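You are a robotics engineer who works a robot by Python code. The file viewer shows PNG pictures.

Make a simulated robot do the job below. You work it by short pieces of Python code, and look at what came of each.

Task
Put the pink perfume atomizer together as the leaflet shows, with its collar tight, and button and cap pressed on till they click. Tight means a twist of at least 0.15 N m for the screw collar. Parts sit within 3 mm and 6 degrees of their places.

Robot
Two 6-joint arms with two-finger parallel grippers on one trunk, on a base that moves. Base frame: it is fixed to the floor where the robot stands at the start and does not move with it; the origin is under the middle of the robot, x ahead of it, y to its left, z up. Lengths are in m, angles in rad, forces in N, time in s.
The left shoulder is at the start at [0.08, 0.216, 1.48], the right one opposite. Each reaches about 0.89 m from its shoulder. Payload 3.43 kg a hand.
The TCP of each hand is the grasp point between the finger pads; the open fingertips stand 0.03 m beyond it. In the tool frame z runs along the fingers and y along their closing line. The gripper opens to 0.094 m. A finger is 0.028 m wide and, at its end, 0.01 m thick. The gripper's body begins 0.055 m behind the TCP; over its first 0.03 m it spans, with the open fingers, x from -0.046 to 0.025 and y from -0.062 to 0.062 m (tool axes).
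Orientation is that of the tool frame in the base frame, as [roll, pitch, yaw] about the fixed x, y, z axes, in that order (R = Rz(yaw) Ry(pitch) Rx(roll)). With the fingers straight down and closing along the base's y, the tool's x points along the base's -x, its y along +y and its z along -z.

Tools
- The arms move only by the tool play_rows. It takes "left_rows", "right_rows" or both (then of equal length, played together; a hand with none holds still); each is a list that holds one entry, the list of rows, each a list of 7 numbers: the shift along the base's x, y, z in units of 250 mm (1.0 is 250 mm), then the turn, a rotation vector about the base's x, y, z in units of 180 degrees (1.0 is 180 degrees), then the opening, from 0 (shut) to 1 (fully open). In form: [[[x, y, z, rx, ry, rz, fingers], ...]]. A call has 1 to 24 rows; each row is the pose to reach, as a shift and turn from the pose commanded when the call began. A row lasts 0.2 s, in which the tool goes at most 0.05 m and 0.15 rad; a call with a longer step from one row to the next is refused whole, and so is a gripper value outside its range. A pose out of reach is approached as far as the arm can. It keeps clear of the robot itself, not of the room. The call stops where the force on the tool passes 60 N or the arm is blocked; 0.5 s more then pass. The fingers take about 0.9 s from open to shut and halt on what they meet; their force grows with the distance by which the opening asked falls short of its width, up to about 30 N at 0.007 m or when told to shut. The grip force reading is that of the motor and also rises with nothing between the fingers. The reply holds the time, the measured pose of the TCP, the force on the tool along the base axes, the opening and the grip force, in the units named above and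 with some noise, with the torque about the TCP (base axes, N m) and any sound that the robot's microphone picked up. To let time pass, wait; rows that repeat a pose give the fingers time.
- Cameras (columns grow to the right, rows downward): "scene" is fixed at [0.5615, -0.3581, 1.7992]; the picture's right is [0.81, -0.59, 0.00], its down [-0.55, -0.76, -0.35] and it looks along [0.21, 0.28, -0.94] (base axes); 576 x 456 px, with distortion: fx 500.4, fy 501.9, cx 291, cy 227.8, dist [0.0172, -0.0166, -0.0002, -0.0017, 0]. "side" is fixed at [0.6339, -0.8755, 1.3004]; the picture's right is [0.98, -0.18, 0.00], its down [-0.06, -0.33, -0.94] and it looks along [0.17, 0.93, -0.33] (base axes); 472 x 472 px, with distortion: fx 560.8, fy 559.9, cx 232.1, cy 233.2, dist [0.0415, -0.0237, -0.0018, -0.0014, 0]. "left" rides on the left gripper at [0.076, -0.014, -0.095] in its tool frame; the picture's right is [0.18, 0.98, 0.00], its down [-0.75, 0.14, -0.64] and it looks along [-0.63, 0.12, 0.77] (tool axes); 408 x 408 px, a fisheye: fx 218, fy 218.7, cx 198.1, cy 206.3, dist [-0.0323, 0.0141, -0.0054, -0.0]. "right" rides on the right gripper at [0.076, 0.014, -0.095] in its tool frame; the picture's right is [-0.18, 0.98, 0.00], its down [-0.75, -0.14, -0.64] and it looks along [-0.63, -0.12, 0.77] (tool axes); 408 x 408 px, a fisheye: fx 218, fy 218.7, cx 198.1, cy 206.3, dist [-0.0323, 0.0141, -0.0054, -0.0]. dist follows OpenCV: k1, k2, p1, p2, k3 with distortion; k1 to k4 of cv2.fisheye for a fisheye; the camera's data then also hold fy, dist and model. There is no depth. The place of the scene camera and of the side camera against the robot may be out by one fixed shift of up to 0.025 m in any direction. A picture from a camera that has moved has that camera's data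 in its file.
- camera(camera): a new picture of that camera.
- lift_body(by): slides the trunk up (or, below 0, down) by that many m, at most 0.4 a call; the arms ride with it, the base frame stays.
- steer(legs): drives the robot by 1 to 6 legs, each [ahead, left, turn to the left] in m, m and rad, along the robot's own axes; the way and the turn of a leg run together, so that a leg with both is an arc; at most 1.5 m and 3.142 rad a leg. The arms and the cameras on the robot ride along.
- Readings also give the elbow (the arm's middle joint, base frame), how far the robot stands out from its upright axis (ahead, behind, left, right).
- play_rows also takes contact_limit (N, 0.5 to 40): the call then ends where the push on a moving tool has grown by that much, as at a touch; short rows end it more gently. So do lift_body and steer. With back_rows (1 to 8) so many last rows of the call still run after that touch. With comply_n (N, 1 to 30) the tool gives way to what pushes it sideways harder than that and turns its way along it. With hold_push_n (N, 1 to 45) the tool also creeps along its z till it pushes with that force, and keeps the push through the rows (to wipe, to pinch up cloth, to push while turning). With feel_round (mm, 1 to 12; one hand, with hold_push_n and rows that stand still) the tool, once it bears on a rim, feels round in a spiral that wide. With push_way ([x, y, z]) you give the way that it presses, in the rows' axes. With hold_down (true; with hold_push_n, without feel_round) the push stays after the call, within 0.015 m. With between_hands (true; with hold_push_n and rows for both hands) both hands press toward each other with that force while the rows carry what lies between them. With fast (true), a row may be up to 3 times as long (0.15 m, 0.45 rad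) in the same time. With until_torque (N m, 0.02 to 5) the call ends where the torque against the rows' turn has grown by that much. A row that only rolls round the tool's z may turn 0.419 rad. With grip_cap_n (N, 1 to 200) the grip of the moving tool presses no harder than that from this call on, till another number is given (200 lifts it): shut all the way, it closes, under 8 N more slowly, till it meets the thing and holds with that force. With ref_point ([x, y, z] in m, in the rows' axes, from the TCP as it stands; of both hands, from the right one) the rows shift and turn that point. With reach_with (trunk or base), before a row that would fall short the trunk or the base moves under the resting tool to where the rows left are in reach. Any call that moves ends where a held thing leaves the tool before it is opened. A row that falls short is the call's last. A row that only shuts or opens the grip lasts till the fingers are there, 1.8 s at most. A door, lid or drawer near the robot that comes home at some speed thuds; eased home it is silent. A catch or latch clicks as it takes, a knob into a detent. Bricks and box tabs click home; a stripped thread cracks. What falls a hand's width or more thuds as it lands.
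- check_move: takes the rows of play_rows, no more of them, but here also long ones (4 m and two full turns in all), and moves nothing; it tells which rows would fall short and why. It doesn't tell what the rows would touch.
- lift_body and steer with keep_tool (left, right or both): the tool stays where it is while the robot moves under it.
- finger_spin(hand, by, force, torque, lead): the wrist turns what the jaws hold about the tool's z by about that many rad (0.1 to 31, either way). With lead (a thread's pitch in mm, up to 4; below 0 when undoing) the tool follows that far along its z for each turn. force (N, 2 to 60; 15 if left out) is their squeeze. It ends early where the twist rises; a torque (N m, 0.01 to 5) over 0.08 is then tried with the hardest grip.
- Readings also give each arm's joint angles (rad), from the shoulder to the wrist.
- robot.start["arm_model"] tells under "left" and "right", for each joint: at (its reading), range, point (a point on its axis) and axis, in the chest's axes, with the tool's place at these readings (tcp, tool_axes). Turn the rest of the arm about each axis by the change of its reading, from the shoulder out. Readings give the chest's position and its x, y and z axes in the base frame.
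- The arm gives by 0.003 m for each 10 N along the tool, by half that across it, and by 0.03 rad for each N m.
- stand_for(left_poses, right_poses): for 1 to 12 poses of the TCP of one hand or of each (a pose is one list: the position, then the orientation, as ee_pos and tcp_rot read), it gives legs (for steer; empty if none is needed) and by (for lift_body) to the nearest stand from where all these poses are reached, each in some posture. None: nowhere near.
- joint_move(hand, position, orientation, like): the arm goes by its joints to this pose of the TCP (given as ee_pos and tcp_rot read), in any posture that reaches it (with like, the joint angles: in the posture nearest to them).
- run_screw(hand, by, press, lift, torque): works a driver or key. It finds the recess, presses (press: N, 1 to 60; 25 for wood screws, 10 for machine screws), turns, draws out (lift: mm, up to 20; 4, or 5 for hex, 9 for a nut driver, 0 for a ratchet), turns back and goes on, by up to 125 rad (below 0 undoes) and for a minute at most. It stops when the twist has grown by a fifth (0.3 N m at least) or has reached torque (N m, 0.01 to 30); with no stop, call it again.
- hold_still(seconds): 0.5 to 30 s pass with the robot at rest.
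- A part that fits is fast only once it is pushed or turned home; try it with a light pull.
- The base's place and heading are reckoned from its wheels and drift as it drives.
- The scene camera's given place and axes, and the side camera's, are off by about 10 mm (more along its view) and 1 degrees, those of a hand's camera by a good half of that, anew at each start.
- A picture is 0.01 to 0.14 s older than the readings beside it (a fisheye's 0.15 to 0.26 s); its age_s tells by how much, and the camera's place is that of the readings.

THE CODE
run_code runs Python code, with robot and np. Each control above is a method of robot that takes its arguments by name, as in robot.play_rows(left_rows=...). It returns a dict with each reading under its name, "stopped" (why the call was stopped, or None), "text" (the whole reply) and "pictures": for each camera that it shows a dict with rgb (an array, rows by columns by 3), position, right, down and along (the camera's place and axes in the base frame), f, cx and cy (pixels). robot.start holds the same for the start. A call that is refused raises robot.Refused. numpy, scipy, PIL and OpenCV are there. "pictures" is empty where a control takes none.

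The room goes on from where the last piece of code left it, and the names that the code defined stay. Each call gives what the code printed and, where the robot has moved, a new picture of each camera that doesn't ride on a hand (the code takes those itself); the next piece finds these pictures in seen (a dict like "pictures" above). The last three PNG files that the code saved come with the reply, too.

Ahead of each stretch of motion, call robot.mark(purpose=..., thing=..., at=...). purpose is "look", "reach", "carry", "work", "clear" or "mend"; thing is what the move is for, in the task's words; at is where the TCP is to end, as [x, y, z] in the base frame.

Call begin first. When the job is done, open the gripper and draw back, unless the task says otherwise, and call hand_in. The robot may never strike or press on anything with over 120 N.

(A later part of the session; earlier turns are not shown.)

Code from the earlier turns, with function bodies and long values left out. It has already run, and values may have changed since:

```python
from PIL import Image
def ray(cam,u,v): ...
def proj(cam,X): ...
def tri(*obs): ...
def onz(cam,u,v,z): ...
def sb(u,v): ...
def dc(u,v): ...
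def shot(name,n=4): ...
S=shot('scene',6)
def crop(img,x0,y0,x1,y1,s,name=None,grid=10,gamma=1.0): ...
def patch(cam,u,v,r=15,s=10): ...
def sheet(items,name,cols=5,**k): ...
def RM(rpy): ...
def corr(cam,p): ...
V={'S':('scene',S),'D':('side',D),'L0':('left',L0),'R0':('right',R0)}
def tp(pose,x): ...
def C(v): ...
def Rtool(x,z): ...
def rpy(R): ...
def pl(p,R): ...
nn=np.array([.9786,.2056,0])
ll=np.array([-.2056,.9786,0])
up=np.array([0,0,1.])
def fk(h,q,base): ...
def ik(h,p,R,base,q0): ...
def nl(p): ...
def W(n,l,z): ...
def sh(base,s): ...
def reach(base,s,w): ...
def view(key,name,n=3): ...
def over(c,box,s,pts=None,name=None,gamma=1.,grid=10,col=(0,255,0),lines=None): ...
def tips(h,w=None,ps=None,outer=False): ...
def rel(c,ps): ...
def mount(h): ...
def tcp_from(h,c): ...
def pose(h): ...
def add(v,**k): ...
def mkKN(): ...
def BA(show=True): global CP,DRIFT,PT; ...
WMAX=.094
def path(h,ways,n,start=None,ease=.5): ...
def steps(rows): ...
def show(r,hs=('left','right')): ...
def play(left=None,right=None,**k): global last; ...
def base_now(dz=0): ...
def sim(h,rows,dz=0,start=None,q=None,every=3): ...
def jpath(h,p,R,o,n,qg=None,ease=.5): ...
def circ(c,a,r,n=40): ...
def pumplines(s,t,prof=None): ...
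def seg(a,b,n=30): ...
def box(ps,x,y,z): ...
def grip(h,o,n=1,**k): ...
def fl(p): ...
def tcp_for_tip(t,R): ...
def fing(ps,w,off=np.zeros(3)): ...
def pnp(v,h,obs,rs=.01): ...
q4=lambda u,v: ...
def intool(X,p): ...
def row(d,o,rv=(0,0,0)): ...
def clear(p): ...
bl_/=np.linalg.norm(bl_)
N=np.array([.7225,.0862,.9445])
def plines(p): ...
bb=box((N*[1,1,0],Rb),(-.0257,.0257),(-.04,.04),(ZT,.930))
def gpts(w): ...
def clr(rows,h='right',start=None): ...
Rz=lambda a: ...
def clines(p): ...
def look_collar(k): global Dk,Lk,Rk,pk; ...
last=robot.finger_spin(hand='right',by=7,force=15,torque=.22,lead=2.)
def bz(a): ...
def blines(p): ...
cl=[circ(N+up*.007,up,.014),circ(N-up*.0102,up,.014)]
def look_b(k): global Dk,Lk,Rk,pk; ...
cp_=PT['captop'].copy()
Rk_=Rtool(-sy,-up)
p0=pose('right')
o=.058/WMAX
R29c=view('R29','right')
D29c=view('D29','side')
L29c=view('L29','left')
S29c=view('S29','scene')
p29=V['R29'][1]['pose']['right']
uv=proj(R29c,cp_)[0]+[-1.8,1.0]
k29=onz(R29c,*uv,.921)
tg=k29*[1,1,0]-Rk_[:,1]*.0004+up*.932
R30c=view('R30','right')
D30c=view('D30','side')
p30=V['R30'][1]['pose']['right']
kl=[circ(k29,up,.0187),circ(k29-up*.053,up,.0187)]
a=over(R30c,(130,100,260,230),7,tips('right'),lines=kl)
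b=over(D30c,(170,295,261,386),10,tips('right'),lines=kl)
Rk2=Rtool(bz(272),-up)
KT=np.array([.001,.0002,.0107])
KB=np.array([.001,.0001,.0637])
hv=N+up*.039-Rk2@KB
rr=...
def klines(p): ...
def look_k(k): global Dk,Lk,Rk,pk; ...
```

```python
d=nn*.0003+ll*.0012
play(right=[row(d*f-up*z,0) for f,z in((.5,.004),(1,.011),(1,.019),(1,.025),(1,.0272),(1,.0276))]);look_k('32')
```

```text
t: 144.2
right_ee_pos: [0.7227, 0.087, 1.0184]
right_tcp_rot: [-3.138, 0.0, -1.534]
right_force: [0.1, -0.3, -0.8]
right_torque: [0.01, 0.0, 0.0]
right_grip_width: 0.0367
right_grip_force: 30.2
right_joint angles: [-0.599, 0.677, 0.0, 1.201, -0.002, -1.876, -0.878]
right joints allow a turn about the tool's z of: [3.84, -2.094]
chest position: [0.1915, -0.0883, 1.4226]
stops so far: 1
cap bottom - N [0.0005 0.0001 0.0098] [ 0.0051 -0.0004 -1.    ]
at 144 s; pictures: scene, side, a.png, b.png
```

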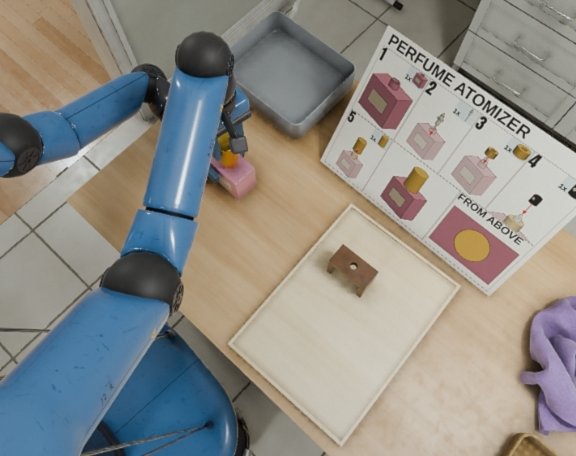

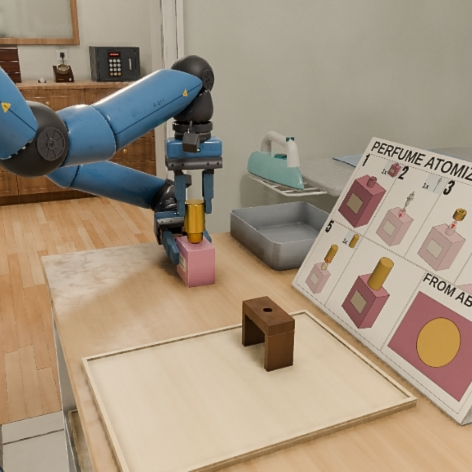

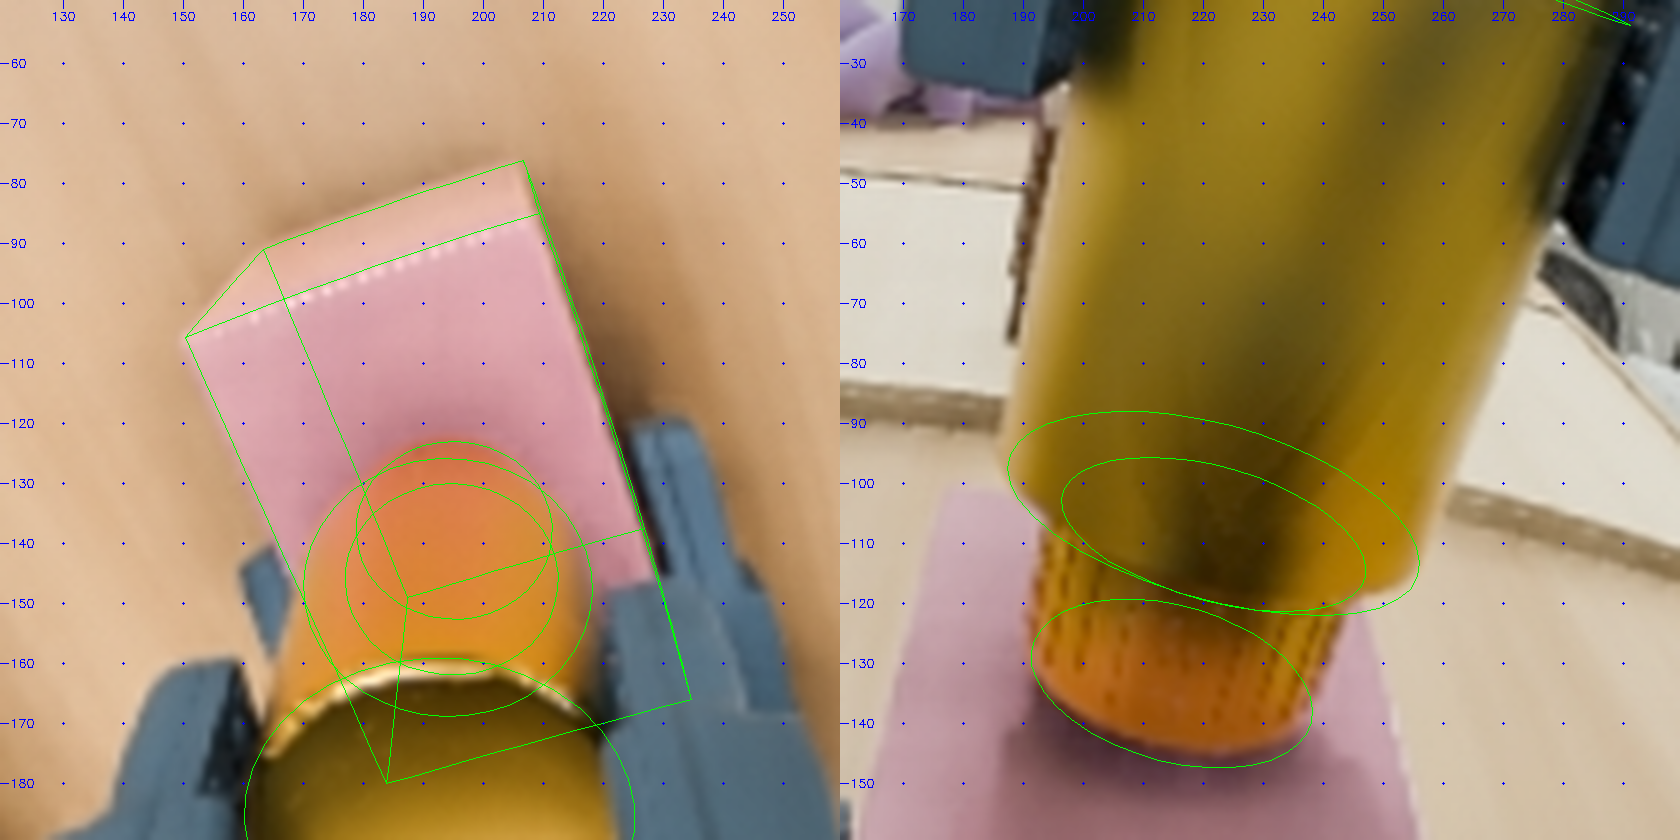

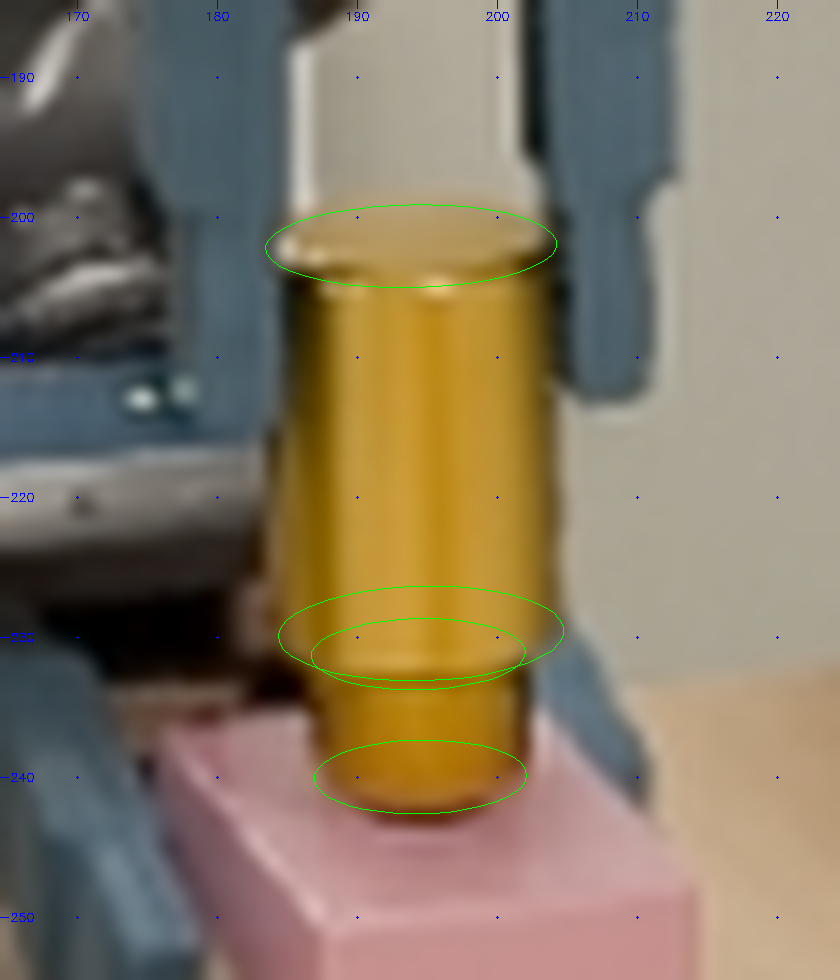

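```python
robot.mark(purpose='work',thing='cap',at=fl(pk[0]-up*.022))
d=nn*.0003
play(right=[row(d-up*z,0) for z in(.001,.0025,.004,.006,.008,.010)],contact_limit=7)
print(nl(tp(pose('right'),KB)-N))
if last['stopped'] is None:
    play(right=[row(-up*z,0) for z in np.r_[.002,.004,.006,np.arange(.007,.0241,.001)]],contact_limit=24)
look_k('33')
```

```text
t: 145.7
right_ee_pos: [0.7232, 0.0888, 1.0075]
right_tcp_rot: [-3.14, 0.0, -1.534]
right_force: [0.2, -0.9, -0.5]
right_torque: [-0.04, 0.0, -0.01]
right_grip_width: 0.0367
right_grip_force: 30.0
right_joint angles: [-0.599, 0.674, 0.0, 1.176, -0.002, -1.848, -0.876]
right joints allow a turn about the tool's z of: [3.84, -2.094]
chest position: [0.1915, -0.0883, 1.4226]
stops so far: 1
[0.0017 0.001  0.0008]
t: 150.1
right_ee_pos: [0.7235, 0.0874, 0.9946]
right_tcp_rot: [-3.138, 0.0, -1.536]
right_force: [-2.4, -4.3, 20.8]
right_torque: [-0.16, 0.1, -0.04]
right_grip_width: 0.0367
right_grip_force: 29.6
right_joint angles: [-0.599, 0.672, 0.0, 1.134, -0.002, -1.805, -0.876]
right joints allow a turn about the tool's z of: [3.84, -2.094]
chest position: [0.1876, -0.089, 1.4217]
heard: snap
stops so far: 1
cap bottom - N [ 0.002  -0.0013 -0.0126] [ 0.0037 -0.0012 -1.    ]
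at 150 s; pictures: scene, side, a.png, b.png
```

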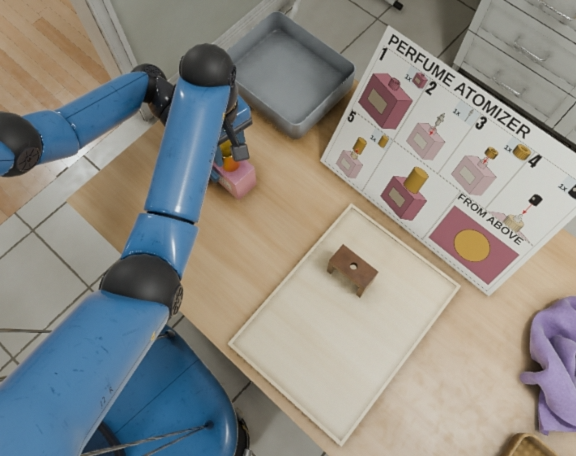

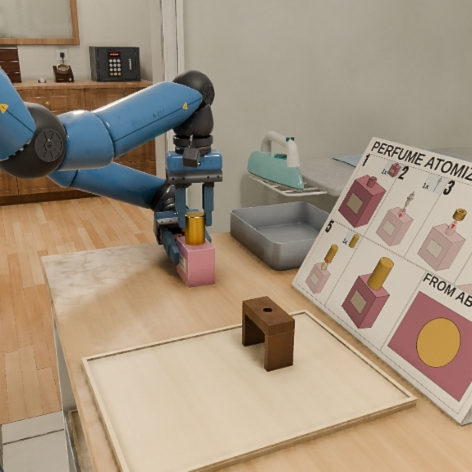

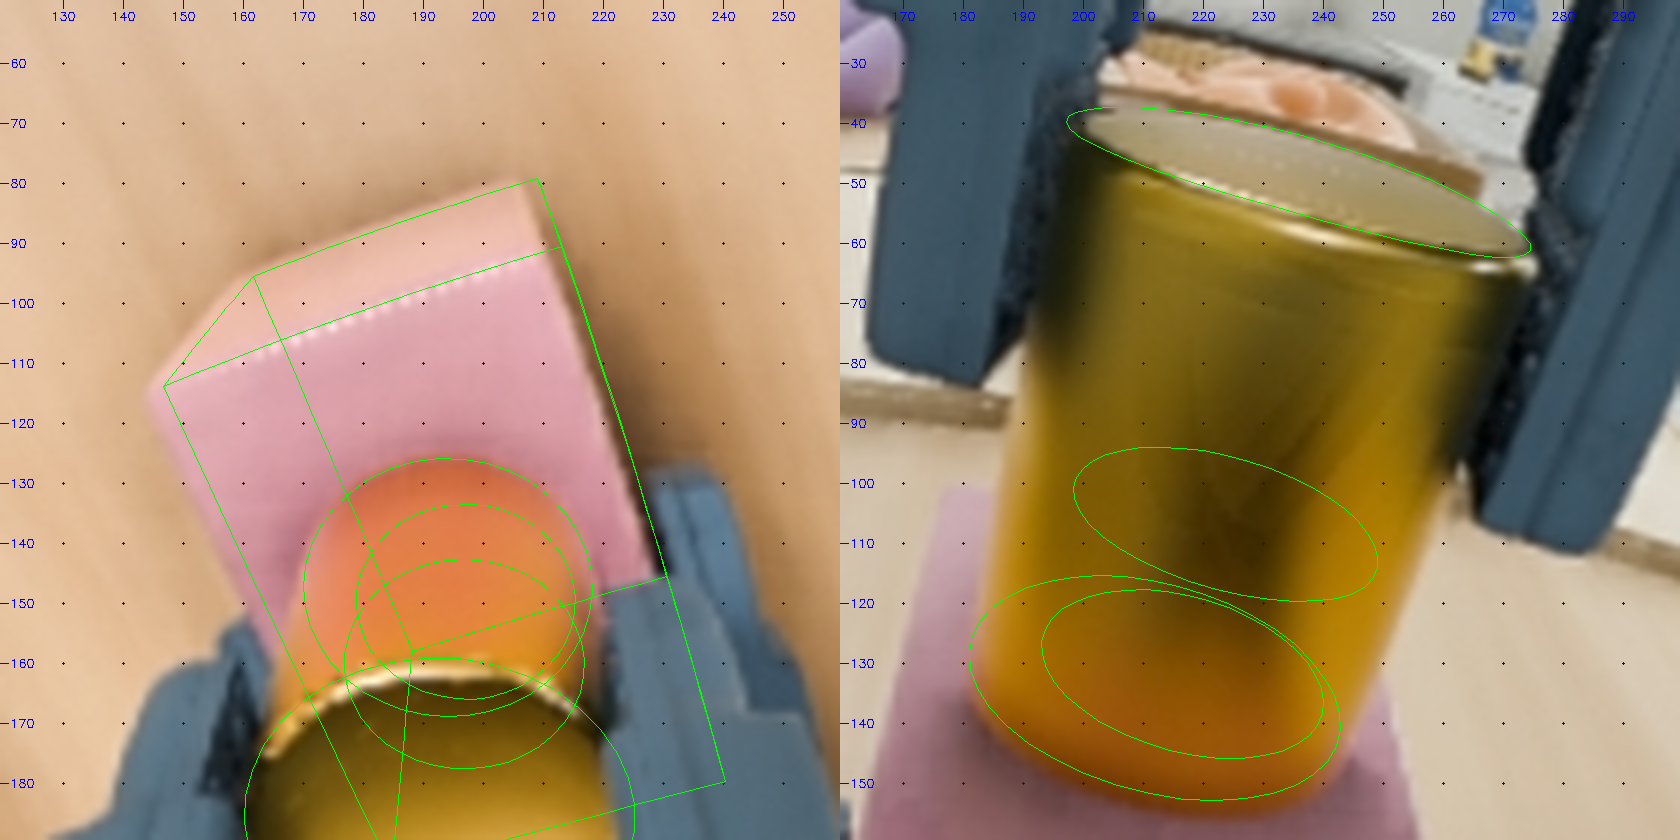

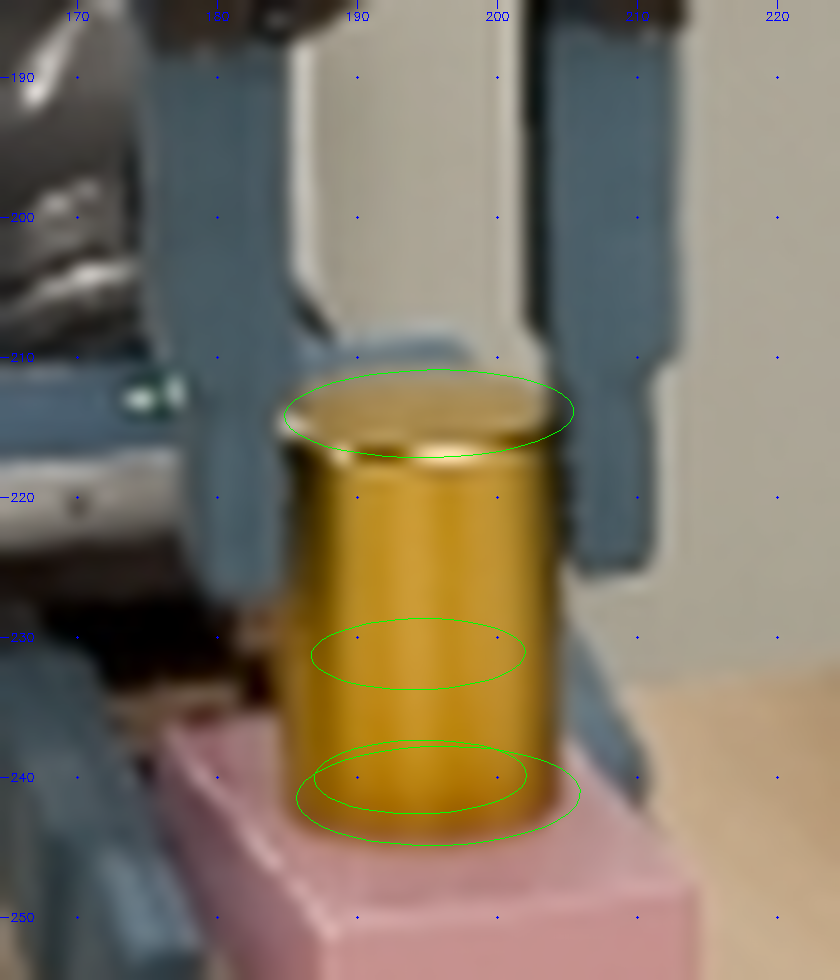

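```python
robot.mark(purpose='work',thing='cap',at=fl(pk[0]+up*.001))
play(right=[row(up*z,0) for z in(.003,.006,.009,.0108,.0118,.0118,.0118,.0118)])
look_k('34')
```

```text
t: 152.2
right_ee_pos: [0.7231, 0.0882, 0.995]
right_tcp_rot: [-3.137, -0.004, -1.538]
right_force: [1.6, -1.8, -6.4]
right_mean force: [1.39, -1.5, -6.85]
right_torque: [-0.12, -0.08, -0.04]
right_grip_width: 0.0367
right_grip_force: 30.2
right_joint angles: [-0.6, 0.668, 0.0, 1.147, -0.007, -1.813, -0.874]
right joints allow a turn about the tool's z of: [3.84, -2.094]
chest position: [0.1905, -0.0888, 1.421]
stops so far: 1
cap bottom - N [ 0.002   0.0012 -0.0113] [ 0.0044 -0.0038 -1.    ]
at 152 s; pictures: scene, side, a.png, b.png
```

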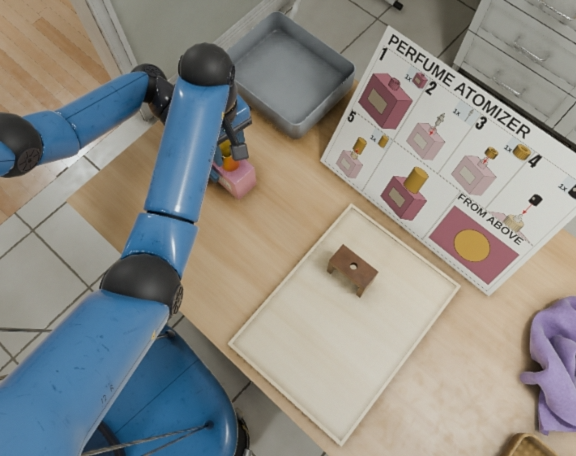

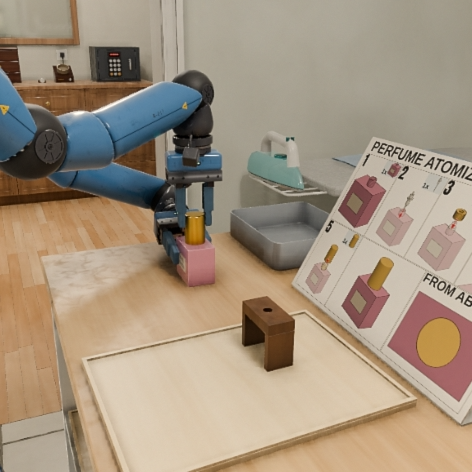

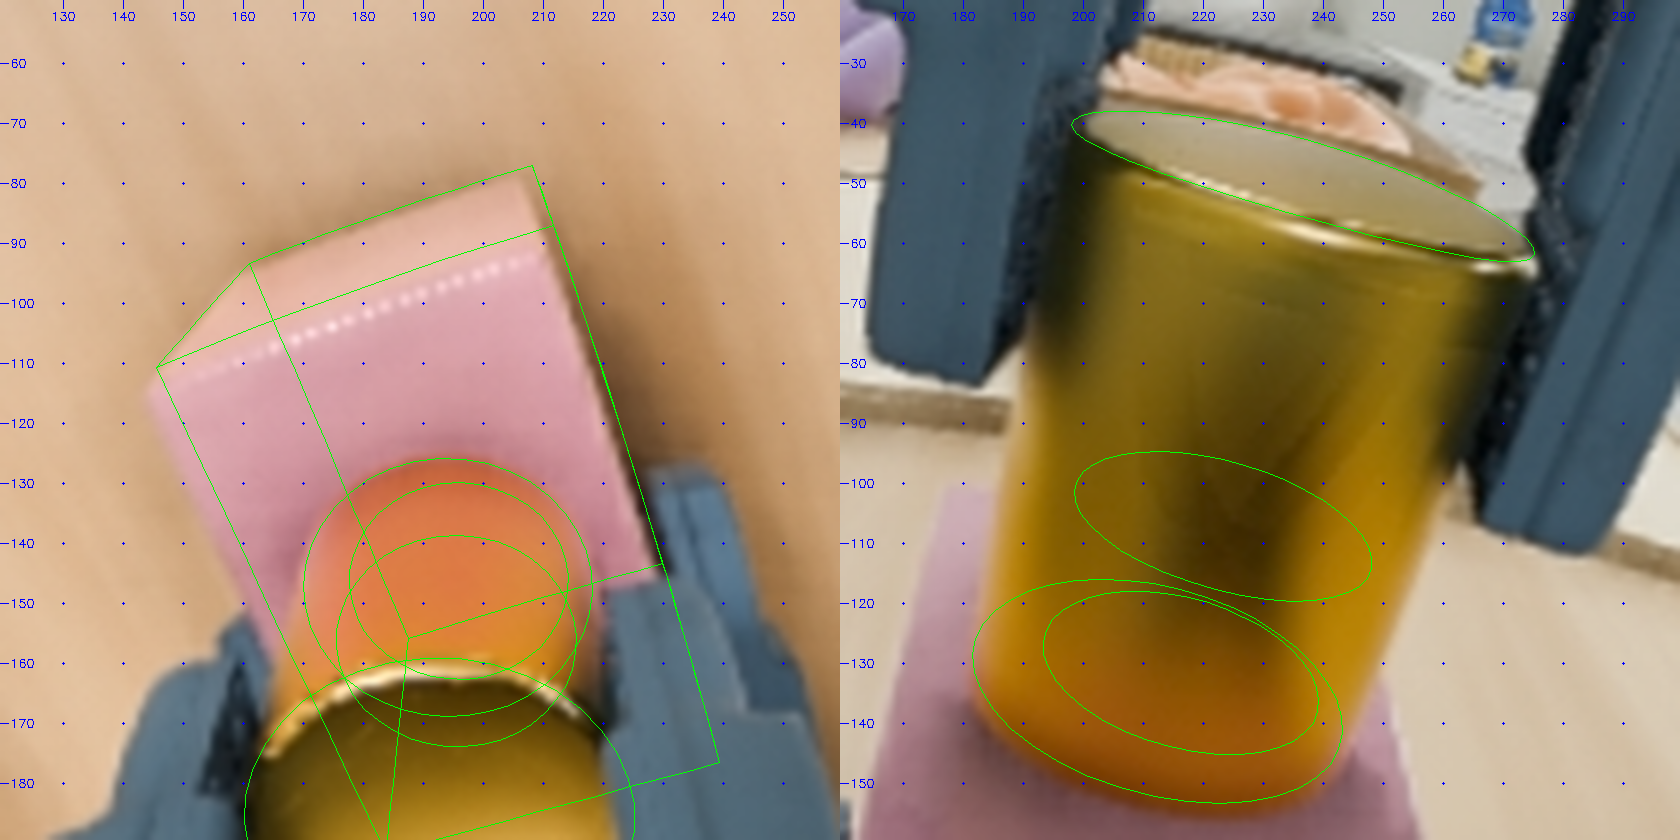

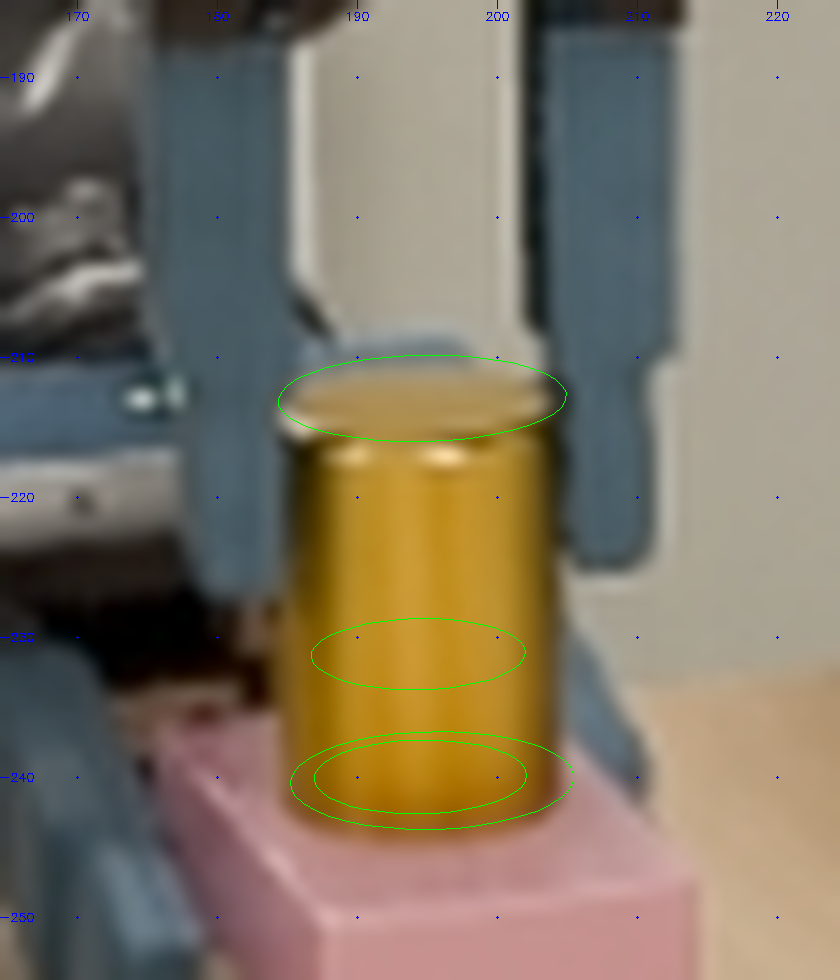

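```python
pr=pose('right');plf=pose('left')
tr=W(.73,-.20,1.02);tl=plf[0]+bl_*.085+up*.07
robot.mark(purpose='clear',thing='perfume atomizer',at=fl(tr))
play(right=[row(-up*.003,0),row(-up*.003,.75)])
robot.mark(purpose='clear',thing='perfume atomizer',at=fl(tl))
grip('left',.95)
rr=path('right',[(pr[0]+up*.015-ll*.05,None,1.),(tr,None,1.)],9,ease=.8)
rl=path('left',[(plf[0]+bl_*.045+up*.025,None,1.),(tl,None,1.)],9,ease=.8)
sim('left',rl,every=4);sim('right',rr,every=4)
play(rl,rr)
Lf=view('Lf','left');Df=view('Df','side');Sf=view('Sf','scene');Rf=view('Rf','right')
kl=[circ(N*[1,1,0]+up*.9312,up,.0187),circ(N*[1,1,0]+up*.9842,up,.0187)]
a=over(Df,(160,200,230,295),9,lines=kl);b=over(Sf,(190,120,270,215),9,lines=kl+bb);c=over(Lf,(140,110,254,281),5)
Image.fromarray(np.hstack([a,b,c])).save('a.png')
Image.fromarray(np.hstack([((S['rgb'].astype(int)+Sf['rgb'])//2).astype(np.uint8)])).resize((1152,912)).save('b.png')
```

```text
t: 153.3
right_ee_pos: [0.7235, 0.09, 0.9965]
right_tcp_rot: [-3.14, -0.002, -1.535]
right_force: [-0.3, 0.1, -0.4]
right_torque: [0.01, 0.0, -0.01]
right_grip_width: 0.0711
right_grip_force: 0.0
right_joint angles: [-0.6, 0.67, 0.0, 1.143, 0.0, -1.812, -0.874]
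right joints allow a turn about the tool's z of: [3.84, -2.094]
chest position: [0.1892, -0.09, 1.423]
stops so far: 1
t: 154.2
left_ee_pos: [0.7173, 0.1209, 0.9083]
left_tcp_rot: [3.128, -1.327, -1.377]
left_force: [0.8, -0.6, 0.6]
left_mean force: [0.48, 0.19, 0.34]
left_torque: [-0.02, -0.03, -0.02]
left_grip_width: 0.0893
left_grip_force: 0.1
left_joint angles: [0.26, 0.475, 0.0, 0.695, 1.262, -1.665, 1.131]
left joints allow a turn about the tool's z of: [4.014, -1.745]
chest position: [0.1892, -0.0902, 1.423]
stops so far: 1
0 [ 0.27  0.49  0.    0.65  1.26 -1.67  1.11] 0.0 tcp [ 0.727 -0.025  0.908] wrist [0.732 0.174 0.958] elbow [0.463 0.121 1.122]
4 [ 0.38  0.48  0.    0.8   1.23 -1.8   1.2 ] 0.0 tcp [0.729 0.029 0.943] wrist [0.735 0.227 0.992] elbow [0.454 0.141 1.119]
8 [ 0.43  0.47  0.    0.93  1.25 -1.89  1.31] 0.0 tcp [0.73  0.058 0.978] wrist [0.736 0.257 1.028] elbow [0.448 0.15  1.117]
0 [-0.59  0.67  0.    1.14 -0.   -1.81 -0.88] 0.0 tcp [ 0.726 -0.065  0.997] wrist [ 0.726 -0.065  1.202] elbow [ 0.45  -0.222  1.162]
4 [-0.47  0.58  0.    1.36 -0.   -1.94 -1.01] 0.0 tcp [ 0.728 -0.143  1.016] wrist [ 0.727 -0.143  1.221] elbow [ 0.442 -0.261  1.14 ]
8 [-0.36  0.53  0.    1.45 -0.   -1.99 -1.11] 0.0 tcp [ 0.73 -0.2   1.02] wrist [ 0.73  -0.2    1.225] elbow [ 0.437 -0.287  1.13 ]
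t: 156.4
left_ee_pos: [0.7009, 0.2037, 0.979]
left_tcp_rot: [3.128, -1.327, -1.375]
left_force: [-0.5, -0.5, -0.3]
left_torque: [0.02, 0.03, -0.01]
left_grip_width: 0.0935
left_grip_force: 0.0
left_joint angles: [0.426, 0.45, 0.0, 0.977, 1.258, -1.895, 1.332]
right_ee_pos: [0.7556, -0.0479, 1.0189]
right_tcp_rot: [3.142, 0.0, -1.535]
right_force: [-0.4, 0.6, -0.5]
right_torque: [0.01, -0.02, 0.0]
right_grip_width: 0.0939
right_grip_force: 0.0
right_joint angles: [-0.36, 0.525, 0.0, 1.475, 0.0, -1.998, -1.115]
left joints allow a turn about the tool's z of: [4.189, -1.571]
right joints allow a turn about the tool's z of: [4.014, -1.745]
chest position: [0.1893, -0.0904, 1.423]
stops so far: 1
at 156 s; pictures: scene, side, a.png, b.png
```

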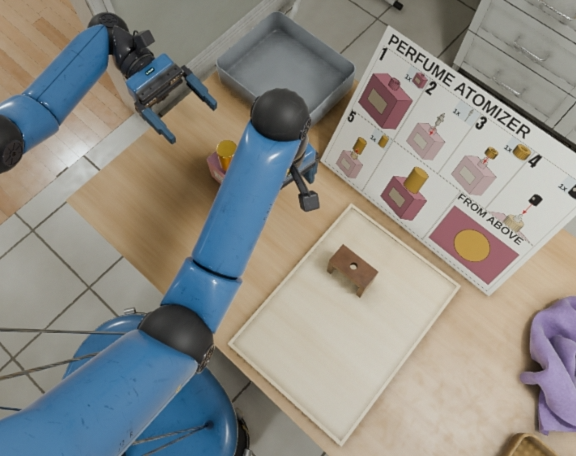

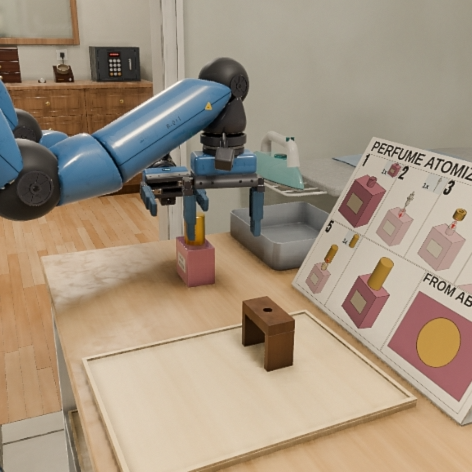

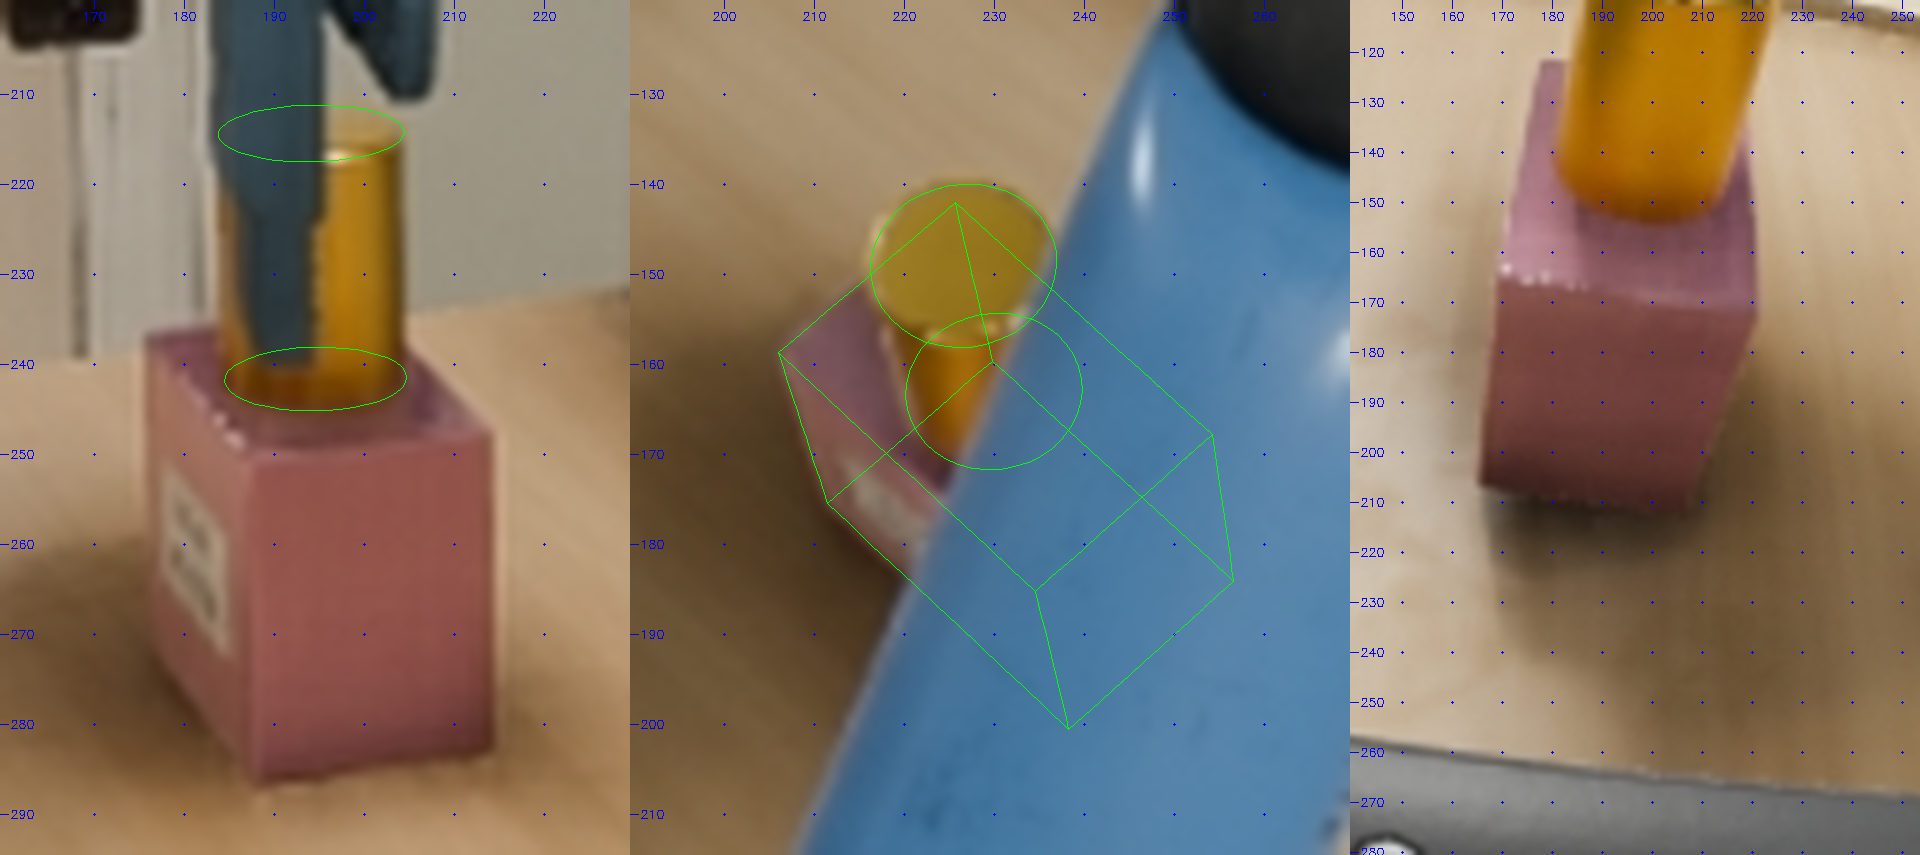

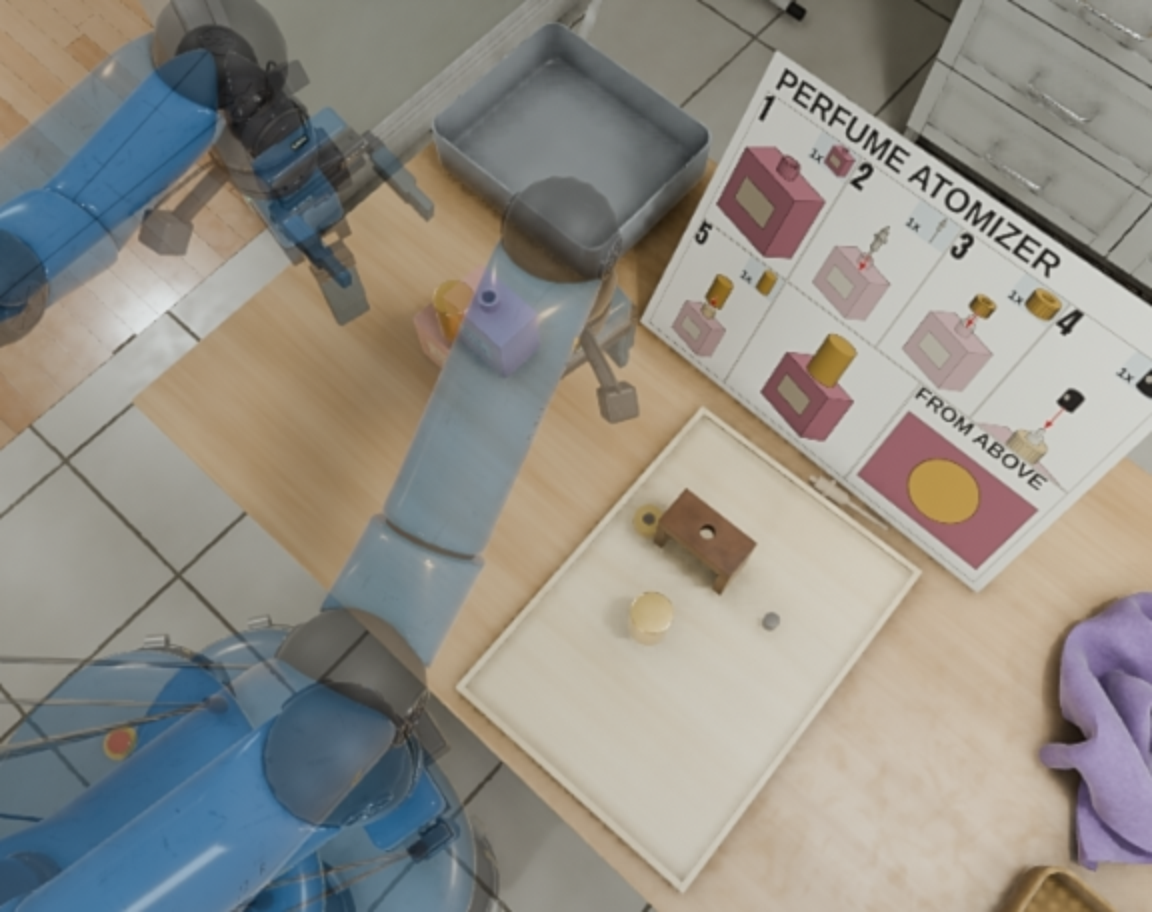

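Request:
hand_in()

```text
Handed in.
```

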